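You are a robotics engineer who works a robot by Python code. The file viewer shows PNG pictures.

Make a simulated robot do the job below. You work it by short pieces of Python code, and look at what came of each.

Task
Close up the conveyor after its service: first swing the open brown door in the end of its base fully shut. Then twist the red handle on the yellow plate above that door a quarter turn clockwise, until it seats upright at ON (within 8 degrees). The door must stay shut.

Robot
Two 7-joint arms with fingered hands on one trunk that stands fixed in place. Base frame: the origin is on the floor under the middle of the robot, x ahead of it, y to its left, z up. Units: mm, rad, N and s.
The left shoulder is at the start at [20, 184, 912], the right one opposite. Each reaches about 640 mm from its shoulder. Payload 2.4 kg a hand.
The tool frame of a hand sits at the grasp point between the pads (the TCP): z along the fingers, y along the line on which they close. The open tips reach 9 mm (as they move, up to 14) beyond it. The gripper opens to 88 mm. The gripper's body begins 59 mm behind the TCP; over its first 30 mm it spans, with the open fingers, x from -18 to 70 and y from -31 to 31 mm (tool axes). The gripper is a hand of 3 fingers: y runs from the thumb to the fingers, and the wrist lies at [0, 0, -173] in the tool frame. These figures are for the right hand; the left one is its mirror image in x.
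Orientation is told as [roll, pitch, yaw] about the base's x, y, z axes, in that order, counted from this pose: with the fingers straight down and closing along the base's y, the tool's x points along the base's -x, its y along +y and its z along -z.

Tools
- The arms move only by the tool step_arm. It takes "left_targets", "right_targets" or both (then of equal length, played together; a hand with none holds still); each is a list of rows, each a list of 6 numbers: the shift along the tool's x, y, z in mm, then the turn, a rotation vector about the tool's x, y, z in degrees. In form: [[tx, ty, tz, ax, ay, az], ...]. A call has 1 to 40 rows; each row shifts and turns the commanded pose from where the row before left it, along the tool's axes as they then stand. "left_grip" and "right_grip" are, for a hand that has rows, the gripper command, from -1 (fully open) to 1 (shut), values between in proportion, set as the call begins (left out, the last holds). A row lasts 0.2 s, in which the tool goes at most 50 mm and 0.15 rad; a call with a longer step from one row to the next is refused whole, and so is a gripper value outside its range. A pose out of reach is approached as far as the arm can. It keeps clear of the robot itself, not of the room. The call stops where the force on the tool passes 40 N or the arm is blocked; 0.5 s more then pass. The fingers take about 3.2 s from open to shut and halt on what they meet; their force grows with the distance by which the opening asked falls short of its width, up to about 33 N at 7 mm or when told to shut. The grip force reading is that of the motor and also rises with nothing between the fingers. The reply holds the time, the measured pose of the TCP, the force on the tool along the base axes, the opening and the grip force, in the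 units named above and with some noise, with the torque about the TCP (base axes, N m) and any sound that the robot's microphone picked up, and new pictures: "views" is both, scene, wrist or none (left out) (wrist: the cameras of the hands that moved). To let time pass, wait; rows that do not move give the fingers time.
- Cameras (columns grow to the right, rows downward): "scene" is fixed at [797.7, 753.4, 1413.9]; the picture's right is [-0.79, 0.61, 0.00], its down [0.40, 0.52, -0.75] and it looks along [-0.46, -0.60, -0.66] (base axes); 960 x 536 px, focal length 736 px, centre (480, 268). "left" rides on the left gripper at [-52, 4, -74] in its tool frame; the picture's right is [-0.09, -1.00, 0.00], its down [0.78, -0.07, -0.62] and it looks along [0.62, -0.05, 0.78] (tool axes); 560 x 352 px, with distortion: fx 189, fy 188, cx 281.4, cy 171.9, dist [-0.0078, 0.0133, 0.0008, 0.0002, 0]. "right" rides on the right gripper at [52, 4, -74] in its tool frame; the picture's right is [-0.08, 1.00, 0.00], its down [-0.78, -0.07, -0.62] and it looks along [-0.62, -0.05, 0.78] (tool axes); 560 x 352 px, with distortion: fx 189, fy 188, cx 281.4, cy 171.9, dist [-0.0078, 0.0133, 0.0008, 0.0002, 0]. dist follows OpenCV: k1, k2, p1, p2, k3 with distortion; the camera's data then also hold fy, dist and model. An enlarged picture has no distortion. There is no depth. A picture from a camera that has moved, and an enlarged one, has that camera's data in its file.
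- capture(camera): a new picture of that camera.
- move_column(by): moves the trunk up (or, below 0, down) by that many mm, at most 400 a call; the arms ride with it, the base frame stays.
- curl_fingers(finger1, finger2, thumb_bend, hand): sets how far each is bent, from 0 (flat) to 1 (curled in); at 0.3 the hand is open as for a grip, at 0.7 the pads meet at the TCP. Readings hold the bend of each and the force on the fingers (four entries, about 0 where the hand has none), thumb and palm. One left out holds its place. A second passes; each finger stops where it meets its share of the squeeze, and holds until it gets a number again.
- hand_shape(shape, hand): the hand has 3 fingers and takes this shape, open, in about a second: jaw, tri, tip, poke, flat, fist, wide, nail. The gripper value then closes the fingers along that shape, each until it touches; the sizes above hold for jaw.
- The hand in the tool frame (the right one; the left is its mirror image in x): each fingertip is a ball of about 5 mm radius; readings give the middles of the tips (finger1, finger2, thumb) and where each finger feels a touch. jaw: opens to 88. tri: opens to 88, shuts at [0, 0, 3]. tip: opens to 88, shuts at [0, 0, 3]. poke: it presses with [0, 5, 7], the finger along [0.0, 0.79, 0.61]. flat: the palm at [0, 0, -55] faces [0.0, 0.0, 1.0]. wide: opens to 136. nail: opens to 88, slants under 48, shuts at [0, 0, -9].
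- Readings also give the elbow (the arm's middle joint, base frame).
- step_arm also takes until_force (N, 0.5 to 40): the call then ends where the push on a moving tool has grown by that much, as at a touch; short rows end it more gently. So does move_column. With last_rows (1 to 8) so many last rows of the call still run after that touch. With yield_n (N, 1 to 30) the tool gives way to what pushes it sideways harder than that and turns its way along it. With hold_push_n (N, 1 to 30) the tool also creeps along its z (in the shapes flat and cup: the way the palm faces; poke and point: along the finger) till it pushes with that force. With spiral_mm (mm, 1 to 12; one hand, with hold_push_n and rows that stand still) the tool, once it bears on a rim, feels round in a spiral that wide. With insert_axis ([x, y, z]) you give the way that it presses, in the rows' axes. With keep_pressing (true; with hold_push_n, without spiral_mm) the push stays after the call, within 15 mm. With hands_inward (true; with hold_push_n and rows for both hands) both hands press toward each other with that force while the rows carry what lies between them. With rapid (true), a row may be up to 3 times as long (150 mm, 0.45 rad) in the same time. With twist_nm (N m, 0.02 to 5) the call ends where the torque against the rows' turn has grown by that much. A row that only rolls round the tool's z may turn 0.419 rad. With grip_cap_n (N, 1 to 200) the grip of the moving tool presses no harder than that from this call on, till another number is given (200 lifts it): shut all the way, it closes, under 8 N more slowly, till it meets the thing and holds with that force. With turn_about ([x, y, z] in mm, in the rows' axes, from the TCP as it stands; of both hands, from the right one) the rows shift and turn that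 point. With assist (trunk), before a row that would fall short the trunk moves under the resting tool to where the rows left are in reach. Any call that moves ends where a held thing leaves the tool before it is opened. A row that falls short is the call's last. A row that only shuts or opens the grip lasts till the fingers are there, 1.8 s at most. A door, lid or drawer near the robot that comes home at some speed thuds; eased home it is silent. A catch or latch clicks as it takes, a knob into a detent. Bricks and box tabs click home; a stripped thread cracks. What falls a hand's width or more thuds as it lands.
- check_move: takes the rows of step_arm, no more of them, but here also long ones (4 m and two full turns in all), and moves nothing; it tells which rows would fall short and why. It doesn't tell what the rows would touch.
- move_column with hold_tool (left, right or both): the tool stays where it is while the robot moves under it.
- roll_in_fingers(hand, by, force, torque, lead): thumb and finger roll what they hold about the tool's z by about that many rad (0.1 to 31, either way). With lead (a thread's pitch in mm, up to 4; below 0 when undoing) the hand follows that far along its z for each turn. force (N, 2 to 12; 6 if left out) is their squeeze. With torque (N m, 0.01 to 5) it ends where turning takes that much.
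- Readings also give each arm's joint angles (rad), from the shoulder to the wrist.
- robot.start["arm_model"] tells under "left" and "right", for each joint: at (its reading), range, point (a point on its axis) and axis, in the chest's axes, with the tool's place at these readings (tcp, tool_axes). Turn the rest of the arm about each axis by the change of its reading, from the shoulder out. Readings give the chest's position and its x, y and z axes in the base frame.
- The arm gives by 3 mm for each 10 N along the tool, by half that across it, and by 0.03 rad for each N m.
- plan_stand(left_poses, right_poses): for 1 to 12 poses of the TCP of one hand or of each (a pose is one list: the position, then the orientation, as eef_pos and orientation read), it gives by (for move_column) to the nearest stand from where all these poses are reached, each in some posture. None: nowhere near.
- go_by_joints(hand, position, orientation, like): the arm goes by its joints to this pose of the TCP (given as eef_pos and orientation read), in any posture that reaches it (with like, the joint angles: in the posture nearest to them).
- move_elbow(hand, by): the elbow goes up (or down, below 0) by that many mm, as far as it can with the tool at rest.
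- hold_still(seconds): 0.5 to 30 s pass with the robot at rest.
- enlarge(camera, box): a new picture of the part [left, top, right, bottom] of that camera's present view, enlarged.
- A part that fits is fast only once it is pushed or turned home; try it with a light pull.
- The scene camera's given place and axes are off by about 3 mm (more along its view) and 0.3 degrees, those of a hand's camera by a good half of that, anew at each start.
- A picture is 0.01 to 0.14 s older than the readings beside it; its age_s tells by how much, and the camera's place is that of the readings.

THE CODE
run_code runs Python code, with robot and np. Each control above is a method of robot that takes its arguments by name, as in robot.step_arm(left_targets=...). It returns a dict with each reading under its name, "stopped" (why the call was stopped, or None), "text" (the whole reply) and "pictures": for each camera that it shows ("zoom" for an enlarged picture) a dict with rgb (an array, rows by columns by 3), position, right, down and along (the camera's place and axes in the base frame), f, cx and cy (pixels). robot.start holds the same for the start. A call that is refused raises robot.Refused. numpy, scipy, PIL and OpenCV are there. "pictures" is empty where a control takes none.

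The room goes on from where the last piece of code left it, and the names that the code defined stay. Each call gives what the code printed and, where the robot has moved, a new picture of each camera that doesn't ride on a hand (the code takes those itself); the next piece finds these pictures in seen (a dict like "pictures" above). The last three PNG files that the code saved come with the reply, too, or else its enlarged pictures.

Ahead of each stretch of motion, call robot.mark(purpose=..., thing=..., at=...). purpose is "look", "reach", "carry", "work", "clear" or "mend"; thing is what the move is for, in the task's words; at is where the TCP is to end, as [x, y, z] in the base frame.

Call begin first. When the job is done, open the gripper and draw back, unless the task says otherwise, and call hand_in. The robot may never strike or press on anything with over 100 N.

Request:
begin()

```text
The code runs in /workdir/runs/start0.
time_s: 0.0
left_eef_pos: [346.4, 244.9, 841.7]
left_orientation: [0.001, -0.002, 0.0]
left_ft_force: [-0.2, 0.4, -0.3]
left_ft_torque: [0.01, -0.01, -0.04]
left_grip_width: 87.8
left_finger_force: 0.1
left_shape: jaw
left_bend: [0.3, 0.3, 0.3]
left_finger forces: [0.0, 0.0, 0.0, 0.0, 0.0, 0.0]
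left_fingertips: [[-8.6, 49.5, 2.9], [8.3, 49.5, 3.2], [-0.1, -50.5, 3.1]]
left_joint angles: [2.656, -0.023, -0.269, 1.677, 0.171, -1.004, 1.25]
left_elbow: [153.1, 186.4, 1113.3]
right_eef_pos: [314.1, -88.8, 865.0]
right_orientation: [0.0, -0.001, 0.0]
right_ft_force: [-0.4, 0.0, 0.4]
right_ft_torque: [0.03, 0.0, -0.02]
right_grip_width: 88.1
right_finger_force: 0.0
right_shape: jaw
right_bend: [0.3, 0.3, 0.3]
right_finger forces: [0.0, 0.0, 0.0, 0.0, 0.1, 0.1]
right_fingertips: [[8.0, 49.0, 3.6], [-8.8, 49.3, 4.3], [-0.1, -49.7, 2.7]]
right_joint angles: [2.702, 0.157, 0.559, 1.766, -0.4, -1.098, -0.916]
right_elbow: [143.0, -206.1, 1112.8]
trunk travel left (down, up): [-125.0, 705.0]
chest position: [0.6, 0.3, 910.9]
chest axes: [[1.0, 0.0002, -0.0002], [-0.0002, 1.0, 0.0], [0.0002, 0.0, 1.0]]
at 0 s; pictures: scene
```

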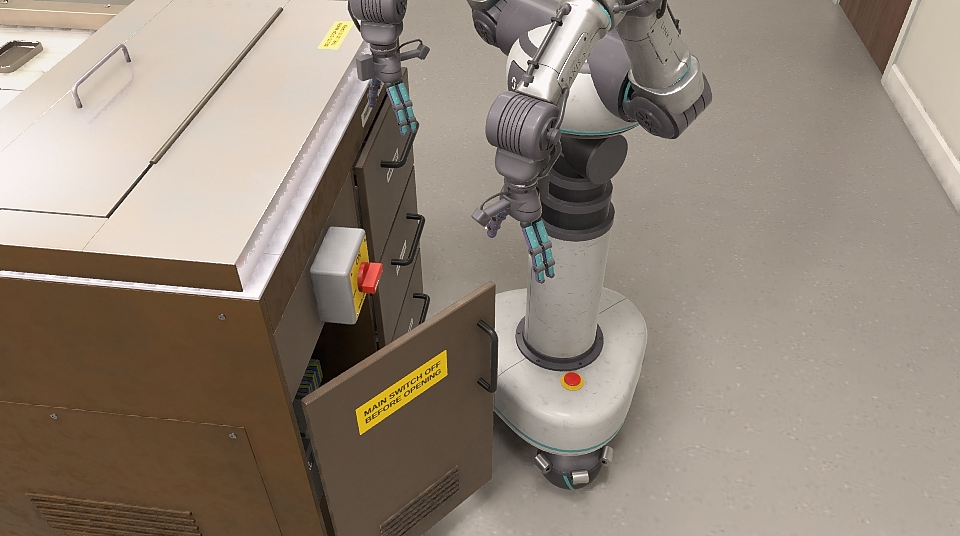

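```python
import json
from PIL import Image
print(robot.start.keys())
print(robot.start['arm_model'])
s=robot.start['pictures']['scene']
print({k:v for k,v in s.items() if k!='rgb'})
L=robot.capture(camera='left')['pictures']['left']
R=robot.capture(camera='right')['pictures']['right']
Image.fromarray(L['rgb']).resize((1120,704),Image.LANCZOS).save('L.png');Image.fromarray(R['rgb']).resize((1120,704),Image.LANCZOS).save('R.png')
print({k:v for k,v in L.items() if k!='rgb'})
print({k:v for k,v in R.items() if k!='rgb'})
Z=robot.enlarge(camera='scene',box=[270,200,570,536])['pictures']['zoom']
print({k:v for k,v in Z.items() if k!='rgb'},Z['rgb'].shape)
Image.fromarray(Z['rgb']).save('Z.png')
```

```text
dict_keys(['stopped', 'text', 'time_s', 'left_eef_pos', 'left_orientation', 'left_ft_force', 'left_ft_torque', 'left_grip_width', 'left_finger_force', 'left_shape', 'left_bend', 'left_finger forces', 'left_fingertips', 'left_joint angles', 'left_elbow', 'right_eef_pos', 'right_orientation', 'right_ft_force', 'right_ft_torque', 'right_grip_width', 'right_finger_force', 'right_shape', 'right_bend', 'right_finger forces', 'right_fingertips', 'right_joint angles', 'right_elbow', 'trunk travel left (down, up)', 'chest position', 'chest axes', 'pictures', 'arm_model'])
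{'left': {'at': [2.65587, -0.02234, -0.26861, 1.67761, 0.17017, -1.00444, 1.25018], 'range': [[-1.15192, 2.96706], [-0.40143, 2.56563], [-2.56563, 2.56563], [0.03491, 2.51327], [-2.86234, 2.86234], [-2.00713, 2.00713], [-3.00197, 3.00197]], 'point': [[19.8, 123.2, 0.2], [19.8, 184.3, 0.2], [53.3, 182.7, 63.7], [153.8, 185.9, 200.1], [224.9, 204.9, 184.0], [345.2, 244.8, 103.5], [345.2, 244.8, 48.5]], 'axis': [[0.0, -1.0, 0.0], [-0.8845, 0.0, 0.4666], [-0.4665, 0.0224, -0.8842], [-0.2246, 0.9639, 0.1429], [-0.8009, -0.2661, 0.5364], [0.3154, -0.949, 0.0], [-0.0003, 0.0, 1.0]], 'slides': [False, False, False, False, False, False, False], 'tcp': [345.2, 244.8, -69.6], 'tool_axes': [[-1.0, -0.0002, -0.0003], [-0.0002, 1.0, 0.0], [0.0003, 0.0, -1.0]]}, 'right': {'at': [2.70107, 0.1576, 0.55781, 1.76662, -0.39916, -1.09799, -0.91612], 'range': [[-1.15192, 2.96706], [-0.40143, 2.56563], [-2.56563, 2.56563], [0.03491, 2.51327], [-2.86234, 2.86234], [-2.00713, 2.00713], [-3.00197, 3.00197]], 'point': [[19.8, -123.2, 0.2], [19.8, -184.3, 0.2], [50.0, -195.6, 64.3], [141.5, -208.2, 206.4], [206.3, -171.2, 195.8], [312.2, -89.6, 127.5], [312.3, -89.6, 72.5]], 'axis': [[0.0, -1.0, 0.0], [0.9046, 0.0, -0.4262], [0.4209, -0.1569, 0.8934], [-0.4221, 0.8379, 0.346], [0.7057, 0.5433, -0.4548], [0.61, -0.7924, 0.0001], [0.0006, 0.0003, -1.0]], 'slides': [False, False, False, False, False, False, False], 'tcp': [312.3, -89.6, -45.6], 'tool_axes': [[-1.0, -0.0014, -0.0006], [-0.0014, 1.0, 0.0003], [0.0006, 0.0003, -1.0]]}}
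{'position': array([ 797.7,  753.4, 1413.9]), 'right': array([-0.793 ,  0.6092,  0.    ]), 'down': array([ 0.4022,  0.5236, -0.7511]), 'along': array([-0.4576, -0.5956, -0.6602]), 'f': 736.3, 'cx': 480.0, 'cy': 268.0, 'age_s': 0.112}
{'position': array([397.7, 249.9, 915.8]), 'right': array([ 8.470e-02, -9.964e-01, -2.000e-04]), 'down': array([-0.78  , -0.0664,  0.6221]), 'along': array([-0.62  , -0.0525, -0.7829]), 'f': 189.0, 'cx': 281.4, 'cy': 171.9, 'fy': 188.0, 'dist': array([-0.0078,  0.0133,  0.0008,  0.0002,  0.    ]), 'model': 'radial', 'age_s': 0.022}
{'position': array([260.6, -85.5, 939.1]), 'right': array([8.460e-02, 9.964e-01, 2.000e-04]), 'down': array([ 0.7811, -0.0665,  0.6208]), 'along': array([ 0.6187, -0.0524, -0.7839]), 'f': 189.0, 'cx': 281.4, 'cy': 171.9, 'fy': 188.0, 'dist': array([-0.0078,  0.0133,  0.0008,  0.0002,  0.    ]), 'model': 'radial', 'age_s': 0.055}
{'position': array([ 797.7,  753.4, 1413.9]), 'right': array([-0.793 ,  0.6092,  0.    ]), 'down': array([ 0.4022,  0.5236, -0.7511]), 'along': array([-0.4576, -0.5956, -0.6602]), 'f': 1174.6, 'cx': 575.7, 'cy': 108.5, 'age_s': 0.112} (536, 960, 3)
at 0 s; pictures: L.png, R.png, Z.png
```

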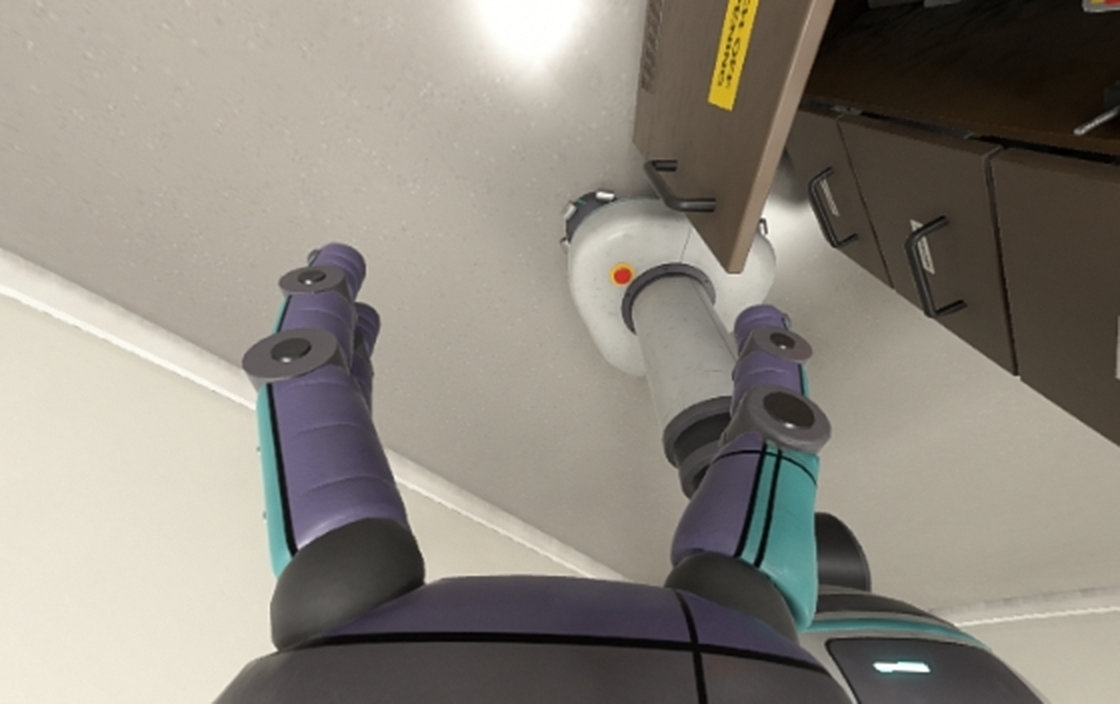

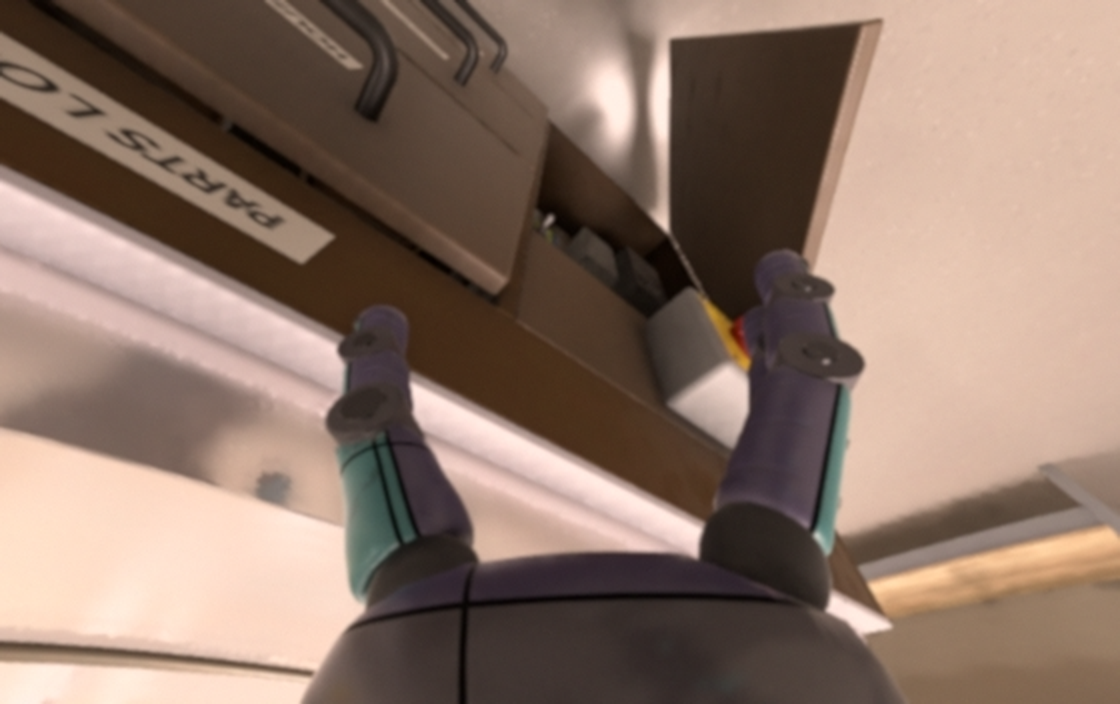

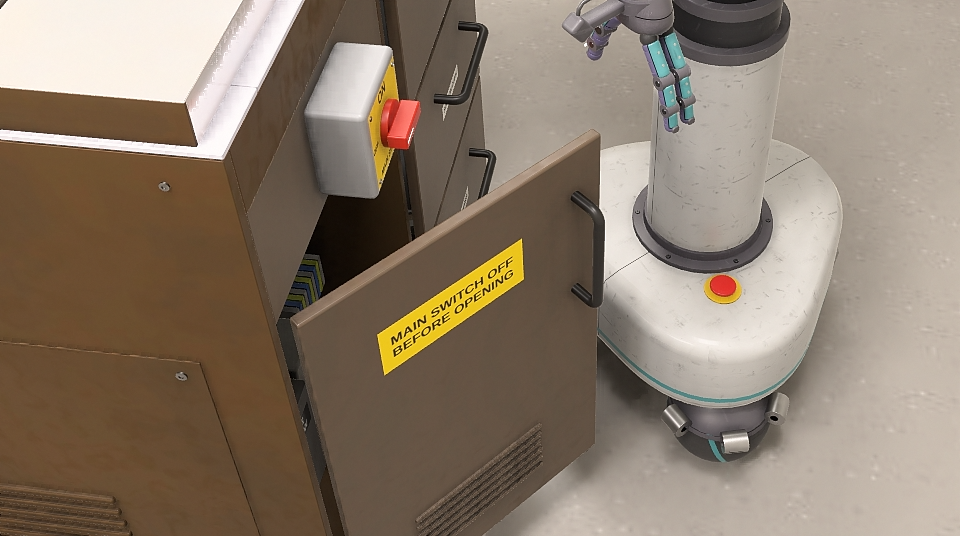

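```python
import cv2
S=robot.start['pictures']['scene']
def ray(c,u,v):
    if 'dist' in c and c.get('dist') is not None:
        K=np.array([[c['f'],0,c['cx']],[0,c['fy'],c['cy']],[0,0,1]])
        x,y=cv2.undistortPoints(np.array([[[u,v]]],float),K,np.array(c['dist']))[0,0]
    else:
        x=(u-c['cx'])/c['f'];y=(v-c['cy'])/c.get('fy',c['f'])
    d=x*np.array(c['right'])+y*np.array(c['down'])+np.array(c['along'])
    return np.array(c['position'],float),d/np.linalg.norm(d)
def tri(*rs):
    A=np.zeros((3,3));b=np.zeros(3)
    for o,d in rs:
        P=np.eye(3)-np.outer(d,d);A+=P;b+=P@o
    p=np.linalg.solve(A,b)
    return p,[round(float(np.linalg.norm(np.cross(p-o,d))),1) for o,d in rs]
def proj(c,p):
    q=np.array(p,float)-c['position']
    z=q@c['along'];x=q@c['right']/z;y=q@c['down']/z
    if c.get('dist') is not None:
        k1,k2,p1,p2,k3=c['dist'];r2=x*x+y*y
        f=1+k1*r2+k2*r2*r2
        x,y=x*f+2*p1*x*y+p2*(r2+2*x*x),y*f+p1*(r2+2*y*y)+2*p2*x*y
    return np.array([c['cx']+c['f']*x,c['cy']+c.get('fy',c['f'])*y])
def onz(r,z):
    o,d=r;return o+d*(z-o[2])/d[2]
def onplane(r,p,n):
    o,d=r;return o+d*((np.array(p)-o)@n)/(d@n)
def zoom(cam,box,name):
    Z=robot.enlarge(camera=cam,box=box)['pictures']['zoom']
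    Image.fromarray(Z['rgb']).save(name);print(name,Z['rgb'].shape,Z['f'],Z['cx'],Z['cy']);return Z
Z1=zoom('scene',[270,220,450,330],'Z1.png')
Z2=zoom('scene',[400,270,600,400],'Z2.png')
Z3=zoom('scene',[230,340,410,460],'Z3.png')
print(tri(ray(S,492,284),ray(L,367,136),ray(R,436,10)))
```

```text
Z1.png (536, 960, 3) 3587.9 1064.7 233.9
Z2.png (536, 960, 3) 3035.9 397.5 -8.2
Z3.png (536, 960, 3) 3288.9 1194.7 -321.6
(array([266.8328453 ,  98.14918532, 639.99521903]), [3.1, 2.0, 1.3])
at 0 s; pictures: Z1.png, Z2.png, Z3.png
```

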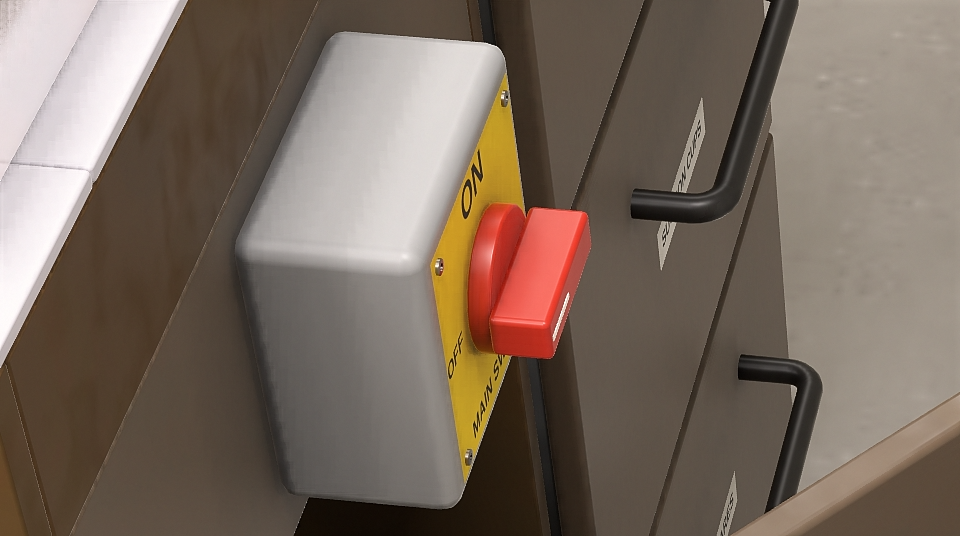

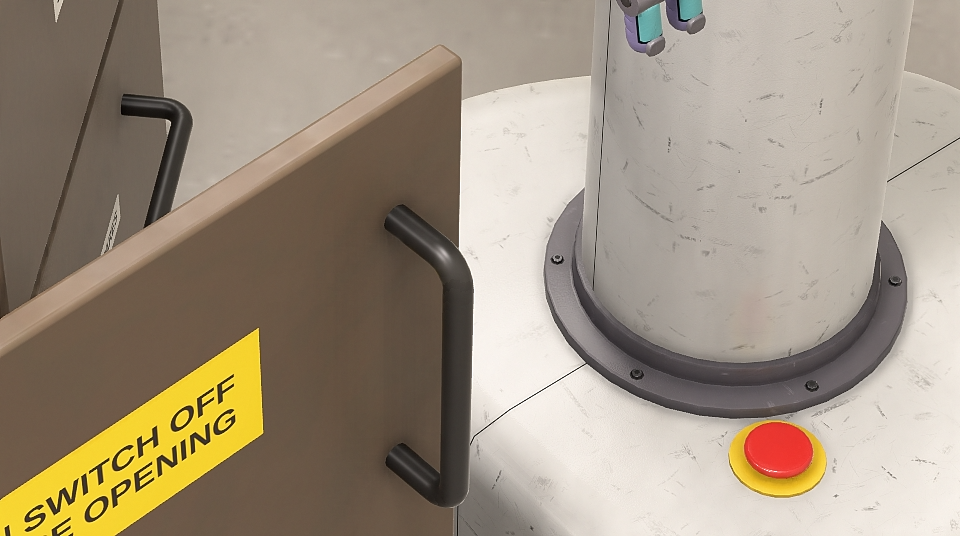

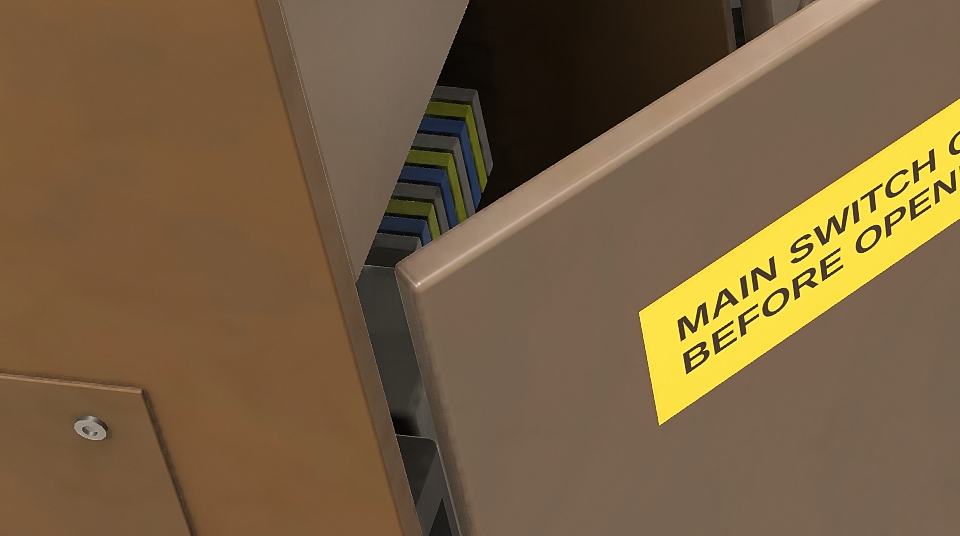

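```python
np.set_printoptions(precision=1,suppress=True)
zt=640
print('door free inner',onz(ray(Z2,442,44),zt),'outer',onz(ray(Z2,462,59),zt))
print('door hinge inner',onz(ray(Z3,395,265),zt),'outer',onz(ray(Z3,414,290),zt))
print('panel lower edge',onz(ray(Z3,358,281),zt),onz(ray(Z3,469,0),zt),onz(ray(Z1,308,498),zt))
# conveyor top corner
print('top corner',tri(ray(S,258,298),ray(R,890/2,628/2)))
# handle
print('handle top base',tri(ray(Z2,395,217),ray(L,713/2,205/2)))
print('handle low base',tri(ray(Z2,396,455),ray(L,676/2,166/2)))
print('label',tri(ray(Z2,259,328),ray(L,732/2,110/2)),tri(ray(Z2,263,434),ray(L,708/2,101/2)))
print('door bottom', tri(ray(S,492,478),ray(L,635/2,147/2),ray(R,671/2,40/2)))
ZR=zoom('right',[240,80,420,240],'ZR.png')
ZL=zoom('left',[380,0,560,120],'ZL.png')
Z4=zoom('scene',[300,100,480,260],'Z4.png')
```

```text
door free inner [266.2  89.2 640. ] outer [265.4 100.4 640. ]
door hinge inner [609.6 119.7 640. ] outer [609.4 131.4 640. ]
panel lower edge [621.  118.4 640. ] [541.1  37.3 640. ] [515.7  11.9 640. ]
top corner (array([631.3, 131.7, 846.2]), [1.0, 1.0])
handle top base (array([302.3, 110.4, 586.1]), [2.0, 2.0])
handle low base (array([300.7, 108.6, 443.9]), [1.9, 1.9])
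label (array([370.3, 114.5, 572.3]), [1.4, 1.4]) (array([370.6, 115.1, 512.7]), [1.7, 1.7])
door bottom (array([263.3,  99.6, 107.6]), [3.0, 7.3, 4.8])
ZR.png (350, 560, 3) 410.7 174.3 201.1
ZL.png (350, 560, 3) 544.5 -246.4 495.1
Z4.png (536, 960, 3) 2466.7 781.5 562.8
at 0 s; pictures: ZR.png, ZL.png, Z4.png
```

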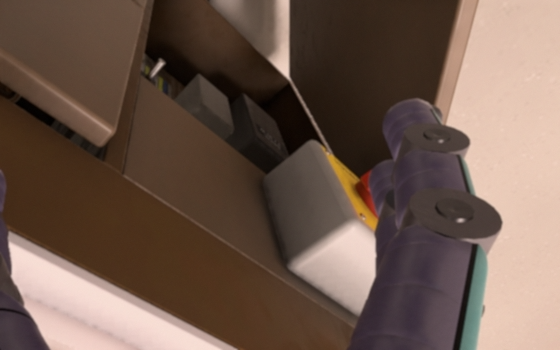

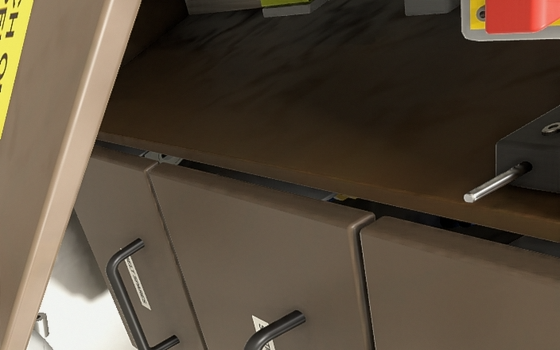

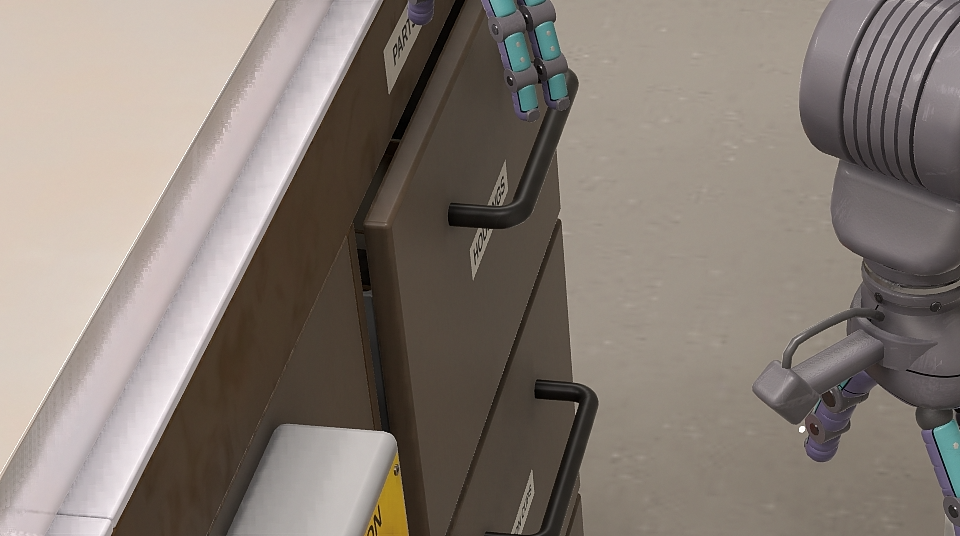

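```python
print('screw RT',tri(ray(Z1,505,98),ray(ZR,362,215)))
print('screw RB',tri(ray(ZL,481,14),ray(ZR,329,154)))
p,_=tri(ray(Z1,505,98),ray(ZR,362,215))
print('screw LT',onz(ray(Z1,439,266),p[2]))
# face direction from long horizontal edges
a=onz(ray(S,259,298),846);b=onz(ray(Z4,381,0),846);print(a,b,np.degrees(np.arctan2(*(a-b)[[1,0]])))
c=onz(ray(S,0,276),846);print(c,np.degrees(np.arctan2(*(a-c)[[1,0]])))
print('plunger',tri(ray(ZL,469,198),ray(ZR,162,62)))
print('drawer corner',tri(ray(Z4,386,224),ray(ZR,113,131)),tri(ray(Z4,366,222),ray(ZR,101,146)))
Z5=zoom('scene',[345,245,405,305],'Z5.png')
ZL2=zoom('left',[500,0,560,40],'ZL2.png')
ZR2=zoom('right',[320,135,400,195],'ZR2.png')
```

```text
screw RT (array([430.6,  11.6, 752.1]), [2.5, 2.5])
screw RB (array([430.4,  14.9, 679.7]), [0.4, 0.4])
screw LT [484.4  61.6 752.1]
[630.7 131.  846. ] [ 309.1 -192.2  846. ] 45.14383703286976
[851.9 -85.3 846. ] 135.6446882872859
plunger (array([ 375.3, -105. ,  615.1]), [0.1, 0.1])
drawer corner (array([ 352.3, -123.7,  772.1]), [3.5, 3.5]) (array([ 359.3, -130.6,  772.4]), [3.3, 3.3])
Z5.png (536, 960, 3) 6577.8 1418.0 205.5
ZL2.png (350, 560, 3) 1614.9 -1745.4 1425.1
ZR2.png (350, 560, 3) 1094.9 -175.7 215.3
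at 0 s; pictures: Z5.png, ZL2.png, ZR2.png
```

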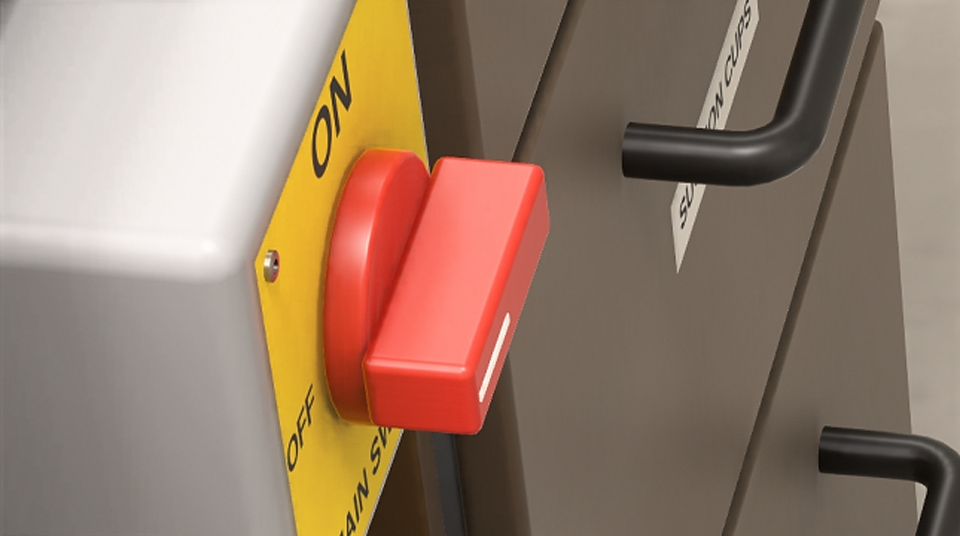

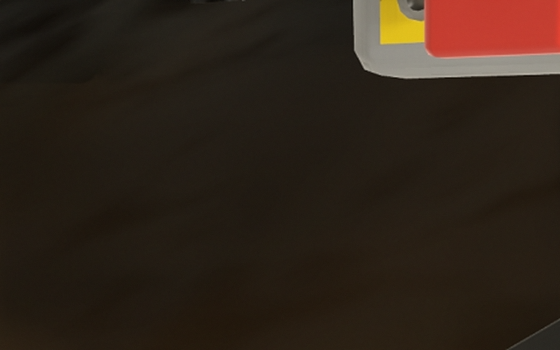

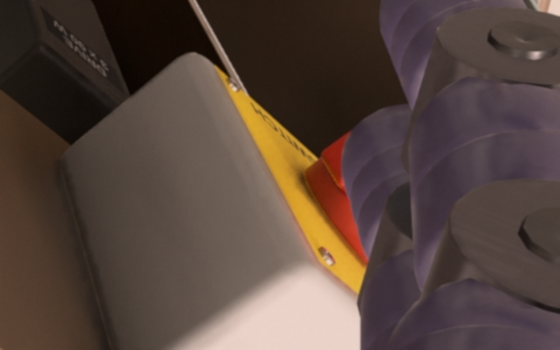

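```python
from scipy.optimize import least_squares
from scipy.spatial.transform import Rotation as Rot
th=np.radians(45.3)
U=np.array([np.cos(th),np.sin(th),0]);N=np.array([-np.sin(th),np.cos(th),0]);EZ=np.array([0,0,1.])
def cab(p): return np.array([p@U,p@N,p[2]])
def W(u,n,z): return u*U+n*N+z*EZ
def res(x):
    u,n,z,a,b,l,t,n0,n1=x
    obs=[(Z1,W(u-a,n+1,z+b),(505,98)),(Z1,W(u+a,n+1,z+b),(439,266)),(Z1,W(u+a,n+1,z-b),(468,457)),
     (ZR2,W(u-a,n+1,z+b),(327,256)),(ZR2,W(u-a,n+1,z-b),(234,86)),(ZL2,W(u-a,n+1,z-b),(414,3)),
     (Z5,W(u-l,n+n0,z+t),(436,155)),(Z5,W(u-l,n+n1,z+t),(545,164)),(Z5,W(u+l,n+n1,z+t),(474,372)),(Z5,W(u+l,n+n0,z+t),(362,362)),(Z5,W(u+l,n+n1,z-t),(480,436)),(Z5,W(u+l,n+n0,z-t),(371,427)),
     (ZL2,W(u-l,n+n1,z-t),(424,58))]
    r=[]
    for c,p,uv in obs:
        r+=list((proj(c,p)-uv)/c['f']*np.linalg.norm(p-c['position']))
    return r
f=least_squares(res,[349,-298,716,36,36,30,8,8,30]);print(f.x,f.fun)
print('plate centre',W(*f.x[:3]))
for nm,p in dict(hinge_in=[609.6,119.7,640],hinge_out=[609.4,131.4,640],panel=[621,118.4,640],panel2=[515.7,11.9,640],plunger=[375.3,-105,615],drawer=[352.3,-123.7,772],top=[631,131,846],free=[265.4,100.4,640],Lsh=[20,184,912],Rsh=[20,-184,912],Rhand=[314,-89,865],Lhand=[346,245,842]).items(): print(nm,cab(np.array(p,float)))
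```

```text
[ 348.3 -298.6  715.    37.    37.9   24.7    7.7    5.4   24.3] [ 2.7  0.2  3.1  0.2  3.4  1.3 -1.6  1.6 -3.1 -0.4  1.  -1.2  0.  -0.3
  1.1 -0.2  1.  -0.2 -0.2 -0.2  1.5  1.2  0.1  1.   1.1 -0.6]
plate centre [457.2  37.5 715. ]
hinge_in [ 513.9 -349.1  640. ]
hinge_out [ 522.  -340.7  640. ]
panel [ 521.  -358.1  640. ]
panel2 [ 371.2 -358.2  640. ]
plunger [ 189.4 -340.6  615. ]
drawer [ 159.9 -337.4  772. ]
top [ 537.  -356.4  846. ]
free [ 258. -118.  640.]
Lsh [144.9 115.2 912. ]
Rsh [-116.7 -143.6  912. ]
Rhand [ 157.6 -285.8  865. ]
Lhand [417.5 -73.6 842. ]
at 0 s; pictures: none, as the robot has not moved
```

```python
from scipy.spatial.transform import Slerp
R0=np.diag([-1.,1,-1])
def ori2R(o): return Rot.from_euler('xyz',o).as_matrix()@R0
def R2ori(Rm): return Rot.from_matrix(Rm@R0.T).as_euler('xyz')
def pose(r,h='left'): return np.array(r[h+'_eef_pos'],float),ori2R(r[h+'_orientation'])
def rows_from(p0,Rm0,poses):
    out=[];p,Rm=p0,Rm0
    for q,Q in poses:
        out.append([float(v) for v in list(Rm.T@(q-p))+list(np.degrees(Rot.from_matrix(Rm.T@Q).as_rotvec()))]);p,Rm=q,Q
    return out
def toolR(yaw,pitch,roll=0):
    a=np.radians(yaw);b=np.radians(pitch)
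    m=N*np.cos(a)+U*np.sin(a)
    z=-m*np.cos(b)-EZ*np.sin(b);y=-EZ*np.cos(b)+m*np.sin(b);x=np.cross(y,z)
    return np.c_[x,y,z]@Rot.from_euler('z',roll,degrees=True).as_matrix()
def bez(P,t):
    P=[np.array(p,float) for p in P]
    while len(P)>1: P=[a*(1-t)+b*t for a,b in zip(P,P[1:])]
    return P[0]
def ease(t): return t*t*(3-2*t)
def path(P,Ra,Rb,n,rend=1.0):
    sl=Slerp([0,1],Rot.from_matrix([Ra,Rb]))
    return [(bez(P,ease(i/n)),sl(ease(min(1,i/n/rend))).as_matrix()) for i in range(1,n+1)]
H=W(515,-350,0)
def doorpt(phi,r,off,z):
    a=np.radians(phi);d=-U*np.cos(a)+N*np.sin(a);m=N*np.cos(a)+U*np.sin(a)
    return H+r*d+off*m+z*EZ
phi0=40.2
for p in ([265.4,100.4,640],[609.4,131.4,640],[370.3,114.5,572],[302.3,110.4,586]):
    a=np.radians(phi0);q=np.array(p)-H;print(q@(-U*np.cos(a)+N*np.sin(a)),q@(N*np.cos(a)+U*np.sin(a)))
p0,Rm0=pose(robot.start)
RP,ZP,OFF=255,588,22
pre=doorpt(phi0+7,RP,OFF,ZP);Rpre=toolR(35,25)
print(pre)
A=path([p0,[350,235,640],pre],Rm0,Rpre,16)
B=[(doorpt(ph,RP,OFF,ZP),toolR(35*ph/(phi0+7),25)) for ph in np.linspace(phi0+7,0,8)[1:]]
C=[(W(300,-230,650),toolR(0,12)),(W(348,-230,715),toolR(0,0)),(W(348,-283,715),toolR(0,0))]+[(W(348,-283,715),toolR(0,0,a)) for a in (30,60,95)]+[(W(348,-200,715),toolR(0,0,90))]
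rw=rows_from(p0,Rm0,A+B+C)
print(np.array(rw))
print(robot.check_move(left_targets=rw)['text'])
```

```text
345.99085928481446 11.327877423177908
0.5970095806500307 11.625512328855883
240.25274193740788 16.047044704180035
308.34800100249265 18.00808852291391
[356.9 150.3 588. ]
[[  -0.1   -0.2    4.5    0.7   -0.1   -0.1]
 [  -0.2   -0.6   12.6    2.1   -0.2   -0.3]
 [  -0.3   -0.6   18.9    3.2   -0.3   -0.5]
 [  -0.2   -0.    23.6    4.1   -0.4   -0.6]
 [  -0.1    0.9   26.4    4.9   -0.4   -0.7]
 [  -0.     2.    27.6    5.5   -0.5   -0.8]
 [   0.1    3.1   27.3    5.9   -0.5   -0.8]
 [   0.3    3.7   26.     6.    -0.5   -0.9]
 [   0.5    4.    24.     6.    -0.5   -0.9]
 [   0.6    3.8   21.5    5.9   -0.5   -0.8]
 [   0.7    3.2   18.8    5.5   -0.5   -0.8]
 [   0.8    2.5   16.     4.9   -0.4   -0.7]
 [   0.8    1.8   13.1    4.1   -0.4   -0.6]
 [   0.7    1.2    9.9    3.2   -0.3   -0.5]
 [   0.5    0.7    6.3    2.1   -0.2   -0.3]
 [   0.2    0.2    2.2    0.7   -0.1   -0.1]
 [   7.2  -12.4   26.5   -0.    -4.5   -2.1]
 [   6.3  -12.4   26.7    0.    -4.5   -2.1]
 [   5.4  -12.5   26.8    0.    -4.5   -2.1]
 [   4.5  -12.6   27.     0.    -4.5   -2.1]
 [   3.6  -12.6   27.1    0.    -4.5   -2.1]
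 [   2.6  -12.7   27.2    0.    -4.5   -2.1]
 [   1.7  -12.7   27.2    0.    -4.5   -2.1]
 [ -40.   -14.8 -115.    13.    -0.    -0. ]
 [ -48.   -63.6  -13.5   12.     0.    -0. ]
 [   0.     0.    53.     0.     0.     0. ]
 [   0.     0.     0.    -0.    -0.    30. ]
 [   0.     0.     0.     0.     0.    30. ]
 [   0.     0.     0.    -0.    -0.    35. ]
 [  -0.    -0.   -83.     0.     0.    -5. ]]
every row is in reach
left fingertips at the last pose, as now bent (base frame): [[422.0, 139.0, 723.0], [422.0, 139.0, 707.0], [352.0, 69.0, 715.0]]
at 0 s; pictures: scene
```

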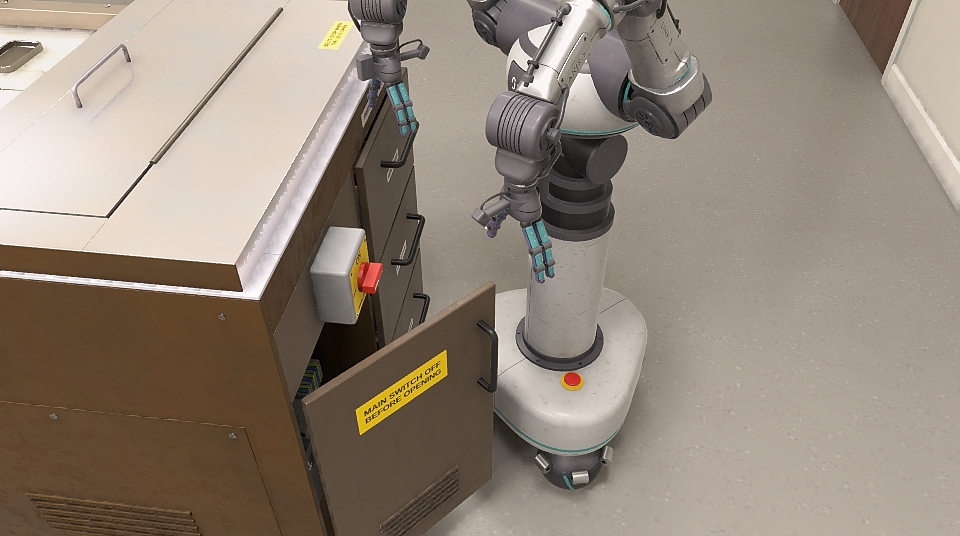

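```python
def show(r,h='left'):
    print('stopped',r['stopped'],'t',r['time_s']);p,Rm=pose(r,h)
    print('pos',p,'cab',cab(p),'F',r[h+'_ft_force'],'T',r[h+'_ft_torque'],'w',r[h+'_grip_width'],'ff',r[h+'_finger forces'],'q',r[h+'_joint angles'],'chest',r['chest position'])
def savepic(c,name): Image.fromarray(c['rgb']).resize((1120,704),Image.LANCZOS).save(name)
robot.mark(purpose='reach',thing='open brown door',at=[float(v) for v in pre])
r=robot.step_arm(left_targets=rows_from(p0,Rm0,A),left_grip=0.9,views='wrist')
print(r['text']);show(r)
L1=r['pictures']['left'];savepic(L1,'L1.png')
```

```text
time_s: 3.5
left_eef_pos: [355.7, 149.2, 589.3]
left_orientation: [-1.134, 0.0, 0.178]
left_ft_force: [0.6, 0.0, -0.2]
left_ft_torque: [-0.06, 0.03, 0.02]
left_grip_width: 5.4
left_finger_force: 0.0
left_shape: jaw
left_bend: [0.68, 0.68, 0.67]
left_finger forces: [0.1, 0.1, 0.1, 0.0, 0.1, 0.1]
left_fingertips: [[-8.2, 8.0, 3.1], [8.4, 8.7, 2.6], [-0.1, -8.0, 2.6]]
left_joint angles: [1.36, 0.661, 0.6, 1.157, 0.648, -0.944, 0.557]
left_elbow: [208.3, 320.5, 849.7]
right_eef_pos: [314.4, -88.8, 864.7]
right_orientation: [0.0, -0.001, 0.0]
right_ft_force: [-0.3, 0.5, -0.1]
right_ft_torque: [0.01, 0.01, 0.02]
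right_grip_width: 88.1
right_finger_force: 0.0
right_shape: jaw
right_bend: [0.3, 0.3, 0.3]
right_finger forces: [0.0, 0.1, 0.0, 0.1, 0.0, 0.1]
right_fingertips: [[8.0, 49.0, 3.6], [-8.8, 49.3, 4.3], [-0.1, -49.7, 2.7]]
right_joint angles: [2.7, 0.157, 0.559, 1.766, -0.4, -1.098, -0.916]
right_elbow: [143.0, -206.1, 1112.8]
left joints allow a turn about the tool's z of: [4.189, -2.618]
trunk travel left (down, up): [-125.0, 705.0]
chest position: [0.7, 0.4, 910.9]
chest axes: [[1.0, 0.0, -0.0003], [0.0, 1.0, -0.0001], [0.0003, 0.0001, 1.0]]
stopped None t 3.5
pos [355.7 149.2 589.3] cab [ 356.2 -147.9  589.3] F [0.6, 0.0, -0.2] T [-0.06, 0.03, 0.02] w 5.4 ff [0.1, 0.1, 0.1, 0.0, 0.1, 0.1] q [1.36, 0.661, 0.6, 1.157, 0.648, -0.944, 0.557] chest [0.7, 0.4, 910.9]
at 4 s; pictures: scene, L1.png
```

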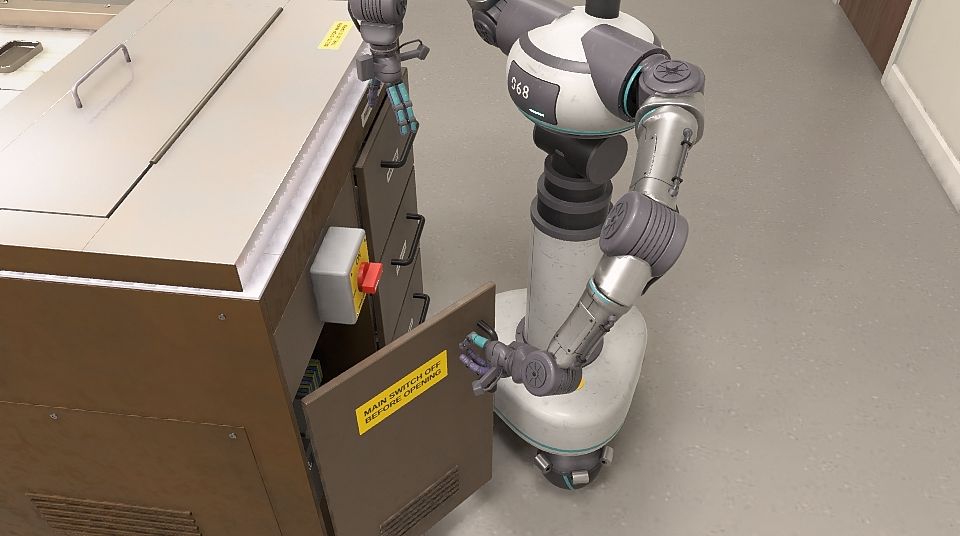

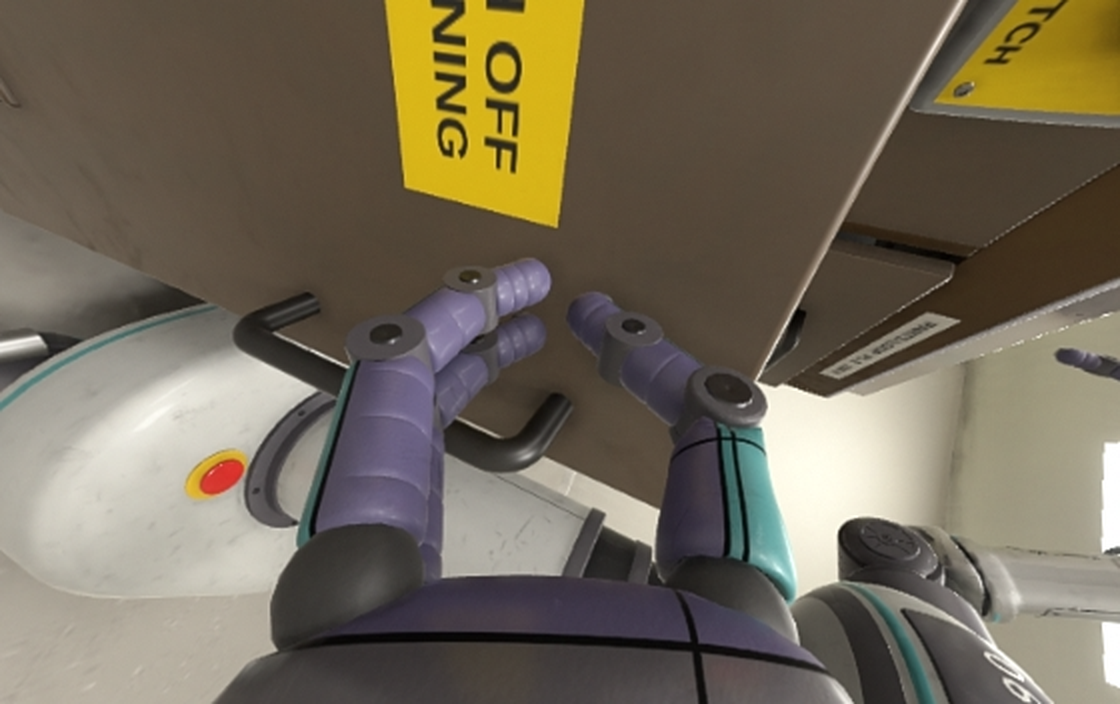

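```python
def dc(p,ph=phi0):
    a=np.radians(ph);q=np.array(p)-H;return np.array([q@(-U*np.cos(a)+N*np.sin(a)),q@(N*np.cos(a)+U*np.sin(a)),q[2]])
for rs in [(ray(Z2,259,328),ray(L,732/2,110/2),ray(L1,558/2,228/2)),(ray(Z2,263,434),ray(L,708/2,101/2),ray(L1,405/2,187/2)),(ray(Z2,395,217),ray(L,713/2,205/2),ray(L1,561/2,402/2)),(ray(Z2,396,455),ray(L,676/2,166/2),ray(L1,314/2,303/2))]:
    p,e=tri(*rs);print(dc(p),e)
p,e=tri(ray(ZR2,234,86),ray(ZL2,414,3),ray(L1,964/2,89/2));print(cab(p),e)
p,e=tri(ray(Z4,386,224),ray(ZR,113,131),ray(L1,952/2,279/2));print(cab(p),e)
print(dc(pose(r)[0]))
```

```text
[241.5  14.4 568.7] [1.9, 1.4, 0.6]
[241.   15.2 508.4] [2.5, 1.4, 1.2]
[311.5  14.6 579.2] [2.6, 2.2, 0.7]
[311.2  15.5 440. ] [2.6, 1.6, 1.5]
[ 312.8 -296.2  678.2] [0.5, 1.0, 1.0]
[ 159.  -336.7  772.1] [4.3, 2.9, 1.9]
[251.7  51.9 589.3]
at 4 s; pictures: none, as the robot has not moved
```

```python
def doorpose(ph): return doorpt(ph,RP,OFF,ZP),toolR(max(0,35*ph/(phi0+7)),25)
steps=np.array([1.0,1.6,1.8,1.9,2.2,2.6,2.9,3.0,3.0,3.0,3.0,2.9,2.7,2.5,2.2,1.9,1.6,1.3,1.1]);steps*=(phi0+7-5)/steps.sum()
phs=phi0+7-np.cumsum(steps)
robot.mark(purpose='work',thing='open brown door',at=[float(v) for v in doorpose(0)[0]])
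r=robot.step_arm(left_targets=rows_from(pre,Rpre,[doorpose(p) for p in phs]));show(r)
print([l for l in r['text'].split('\n') if not l.startswith(('left_','right_'))])
if r['stopped'] is None and np.linalg.norm(r['left_ft_force'])<12:
    r=robot.step_arm(left_targets=rows_from(*doorpose(5),[doorpose(p) for p in np.arange(4.2,-2.0,-0.7)]),until_force=12,views='wrist');show(r)
    print([l for l in r['text'].split('\n') if not l.startswith(('left_','right_'))])
    L2=r['pictures']['left'];savepic(L2,'L2.png')
Z6=zoom('scene',[260,200,500,440],'Z6.png')
```

```text
stopped None t 7.8
pos [399.6 -28.1 587.7] cab [ 261.1 -303.8  587.7] F [0.0, -0.5, -0.1] T [0.01, -0.03, 0.01] w 3.9 ff [0.0, 0.0, 0.1, 0.0, 0.0, 0.0] q [0.44, 0.3, 2.215, 1.414, 0.675, 0.351, -0.164] chest [0.6, 0.3, 910.9]
['time_s: 7.8', "left joints allow a turn about the tool's z of: [6.283, -3.491]", 'trunk travel left (down, up): [-125.0, 705.0]', 'chest position: [0.6, 0.3, 910.9]', 'chest axes: [[1.0, 0.0, -0.0002], [0.0, 1.0, -0.0001], [0.0002, 0.0001, 1.0]]']
stopped None t 10.2
pos [415.7 -46.5 591. ] cab [ 259.3 -328.2  591. ] F [-5.9, 6.1, 3.0] T [-0.02, -0.01, -0.04] w 4.3 ff [0.0, 0.0, 0.1, 0.1, 8.6, 0.0] q [0.429, 0.159, 2.3, 1.316, 0.525, 0.379, -0.115] chest [0.1, 0.7, 910.9]
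['time_s: 10.2', "left joints allow a turn about the tool's z of: [6.109, -3.491]", 'trunk travel left (down, up): [-125.0, 705.0]', 'chest position: [0.1, 0.7, 910.9]', 'chest axes: [[1.0, 0.0002, 0.0003], [-0.0002, 1.0, -0.0005], [-0.0003, 0.0005, 1.0]]', 'heard: click, click']
Z6.png (536, 960, 3) 1644.5 703.3 151.9
at 10 s; pictures: scene, L2.png, Z6.png
```

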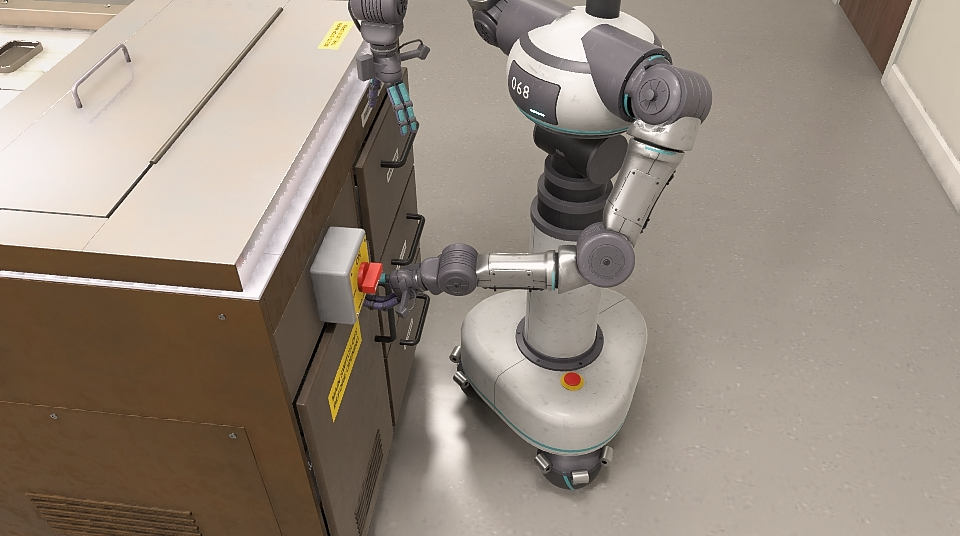

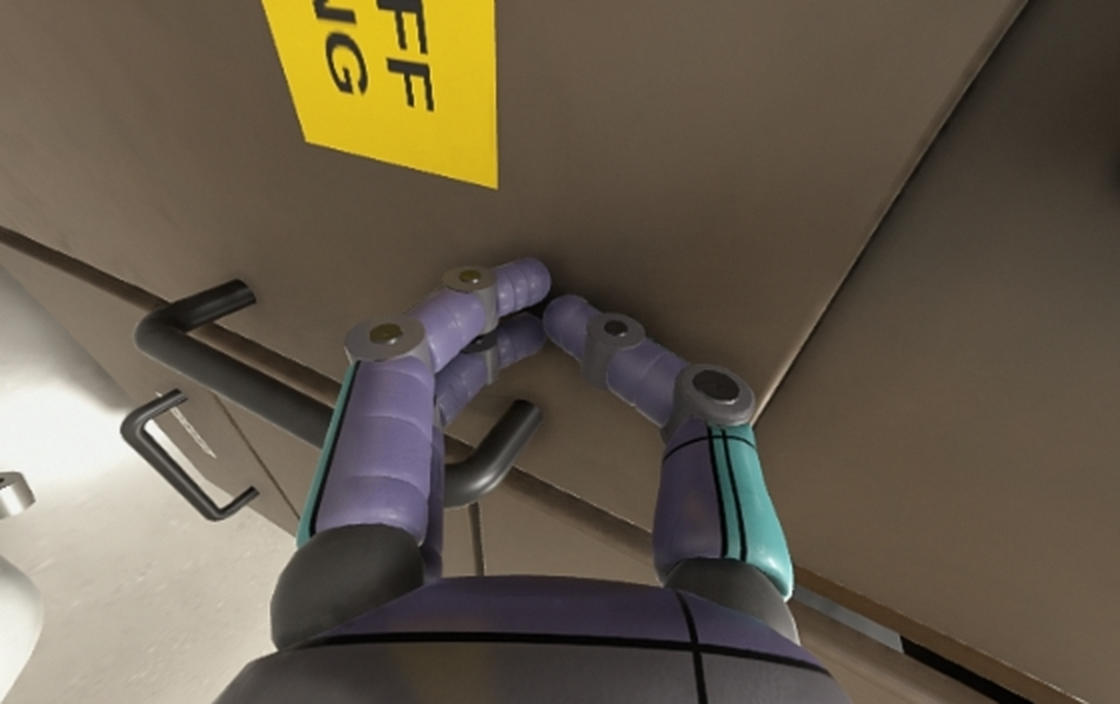

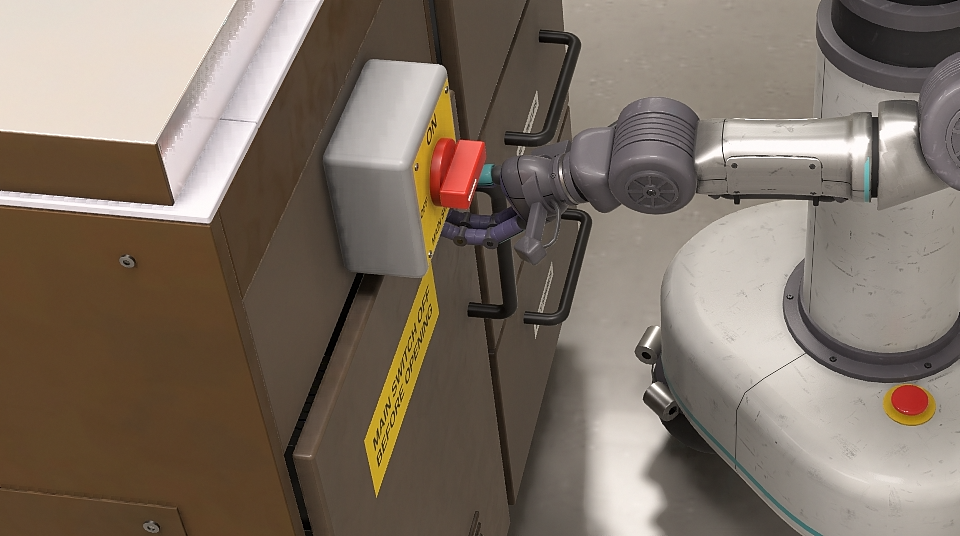

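```python
Z7=zoom('scene',[285,300,405,430],'Z7.png')
def labelangle(Z):
    im=Z['rgb'].astype(int);m=((im[...,0]>150)&(im[...,1]>120)&(im[...,2]<90)).astype(np.uint8)
    return m
for uv in [(365,441),(420,278)]: print(cab(onz(ray(Z6,*uv),569)))
for uv in [(377,497),(439,307)]: print(cab(onz(ray(Z6,*uv),508.5)))
print(cab(onz(ray(L2,498/2,189/2),568.7)),cab(onz(ray(L2,305/2,141/2),508.4)))
p,e=tri(ray(Z6,439,307),ray(L2,305/2,141/2));print(cab(p),e)
p,e=tri(ray(Z6,470,310),ray(L2,247/2,292/2));print(cab(p),e)
p,e=tri(ray(Z6,526,318),ray(L2,182/2,394/2));print('drawer handle base',cab(p),e)
```

```text
Z7.png (536, 960, 3) 3035.9 1036.6 -131.9
[ 452.  -339.2  569. ]
[ 303.9 -341.1  569. ]
[ 451.2 -339.6  508.5]
[ 275.  -341.   508.5]
[ 284.7 -334.7  568.7] [ 285.5 -333.4  508.4]
[ 284.4 -334.7  514.2] [4.7, 4.7]
[ 213.8 -336.2  439. ] [2.4, 2.4]
drawer handle base [  80.9 -328.6  291.1] [1.9, 1.9]
at 10 s; pictures: Z7.png
```

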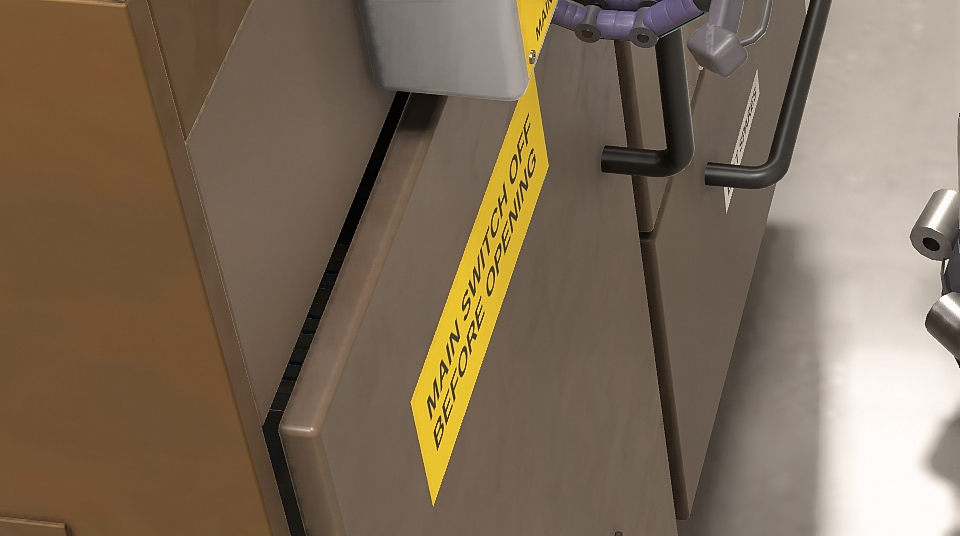

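```python
p1,R1=pose(r)
pg=W(349,-240,715);Rg=toolR(0,0)
A2=path([p1,W(255,-235,612),W(335,-205,715),pg],R1,Rg,13)
rw=rows_from(p1,R1,A2)
c=robot.check_move(left_targets=rw)['text'];print(c)
if c.startswith('every'):
    robot.mark(purpose='reach',thing='red handle',at=[float(v) for v in W(349,-281,715)])
    r=robot.step_arm(left_targets=rw,left_grip=0.0,views='wrist');show(r)
    print([l for l in r['text'].split('\n') if not l.startswith(('left_','right_'))],r['left_fingertips'])
    L3=r['pictures']['left'];savepic(L3,'L3.png')
    ZL3=zoom('left',[180,70,400,270],'ZL3.png')
    Z8=zoom('scene',[280,200,480,400],'Z8.png')
```

```text
every row is in reach
left fingertips at the last pose, as now bent (base frame): [[427.0, 79.0, 704.0], [415.0, 68.0, 704.0], [419.0, 75.0, 714.0]]
stopped None t 13.2
pos [418.1  75.4 714.2] cab [ 347.7 -244.1  714.2] F [-0.2, -0.1, 0.1] T [0.0, 0.01, -0.01] w 43.5 ff [0.1, 0.0, 0.0, 0.1, 0.1, 0.1] q [0.52, 0.771, 2.168, 1.724, 0.801, -0.124, 0.063] chest [0.6, 0.4, 910.9]
['time_s: 13.2', "left joints allow a turn about the tool's z of: [4.887, -3.316]", 'trunk travel left (down, up): [-125.0, 705.0]', 'chest position: [0.6, 0.4, 910.9]', 'chest axes: [[1.0, 0.0, -0.0002], [0.0, 1.0, -0.0001], [0.0002, 0.0001, 1.0]]'] [[-8.6, 26.9, 4.6], [7.7, 26.8, 4.8], [-1.3, -28.3, 2.3]]
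ZL3.png (350, 560, 3) 328.6 265.0 178.5
Z8.png (536, 960, 3) 1973.3 748.0 182.2
at 13 s; pictures: scene, L3.png, ZL3.png, Z8.png
```

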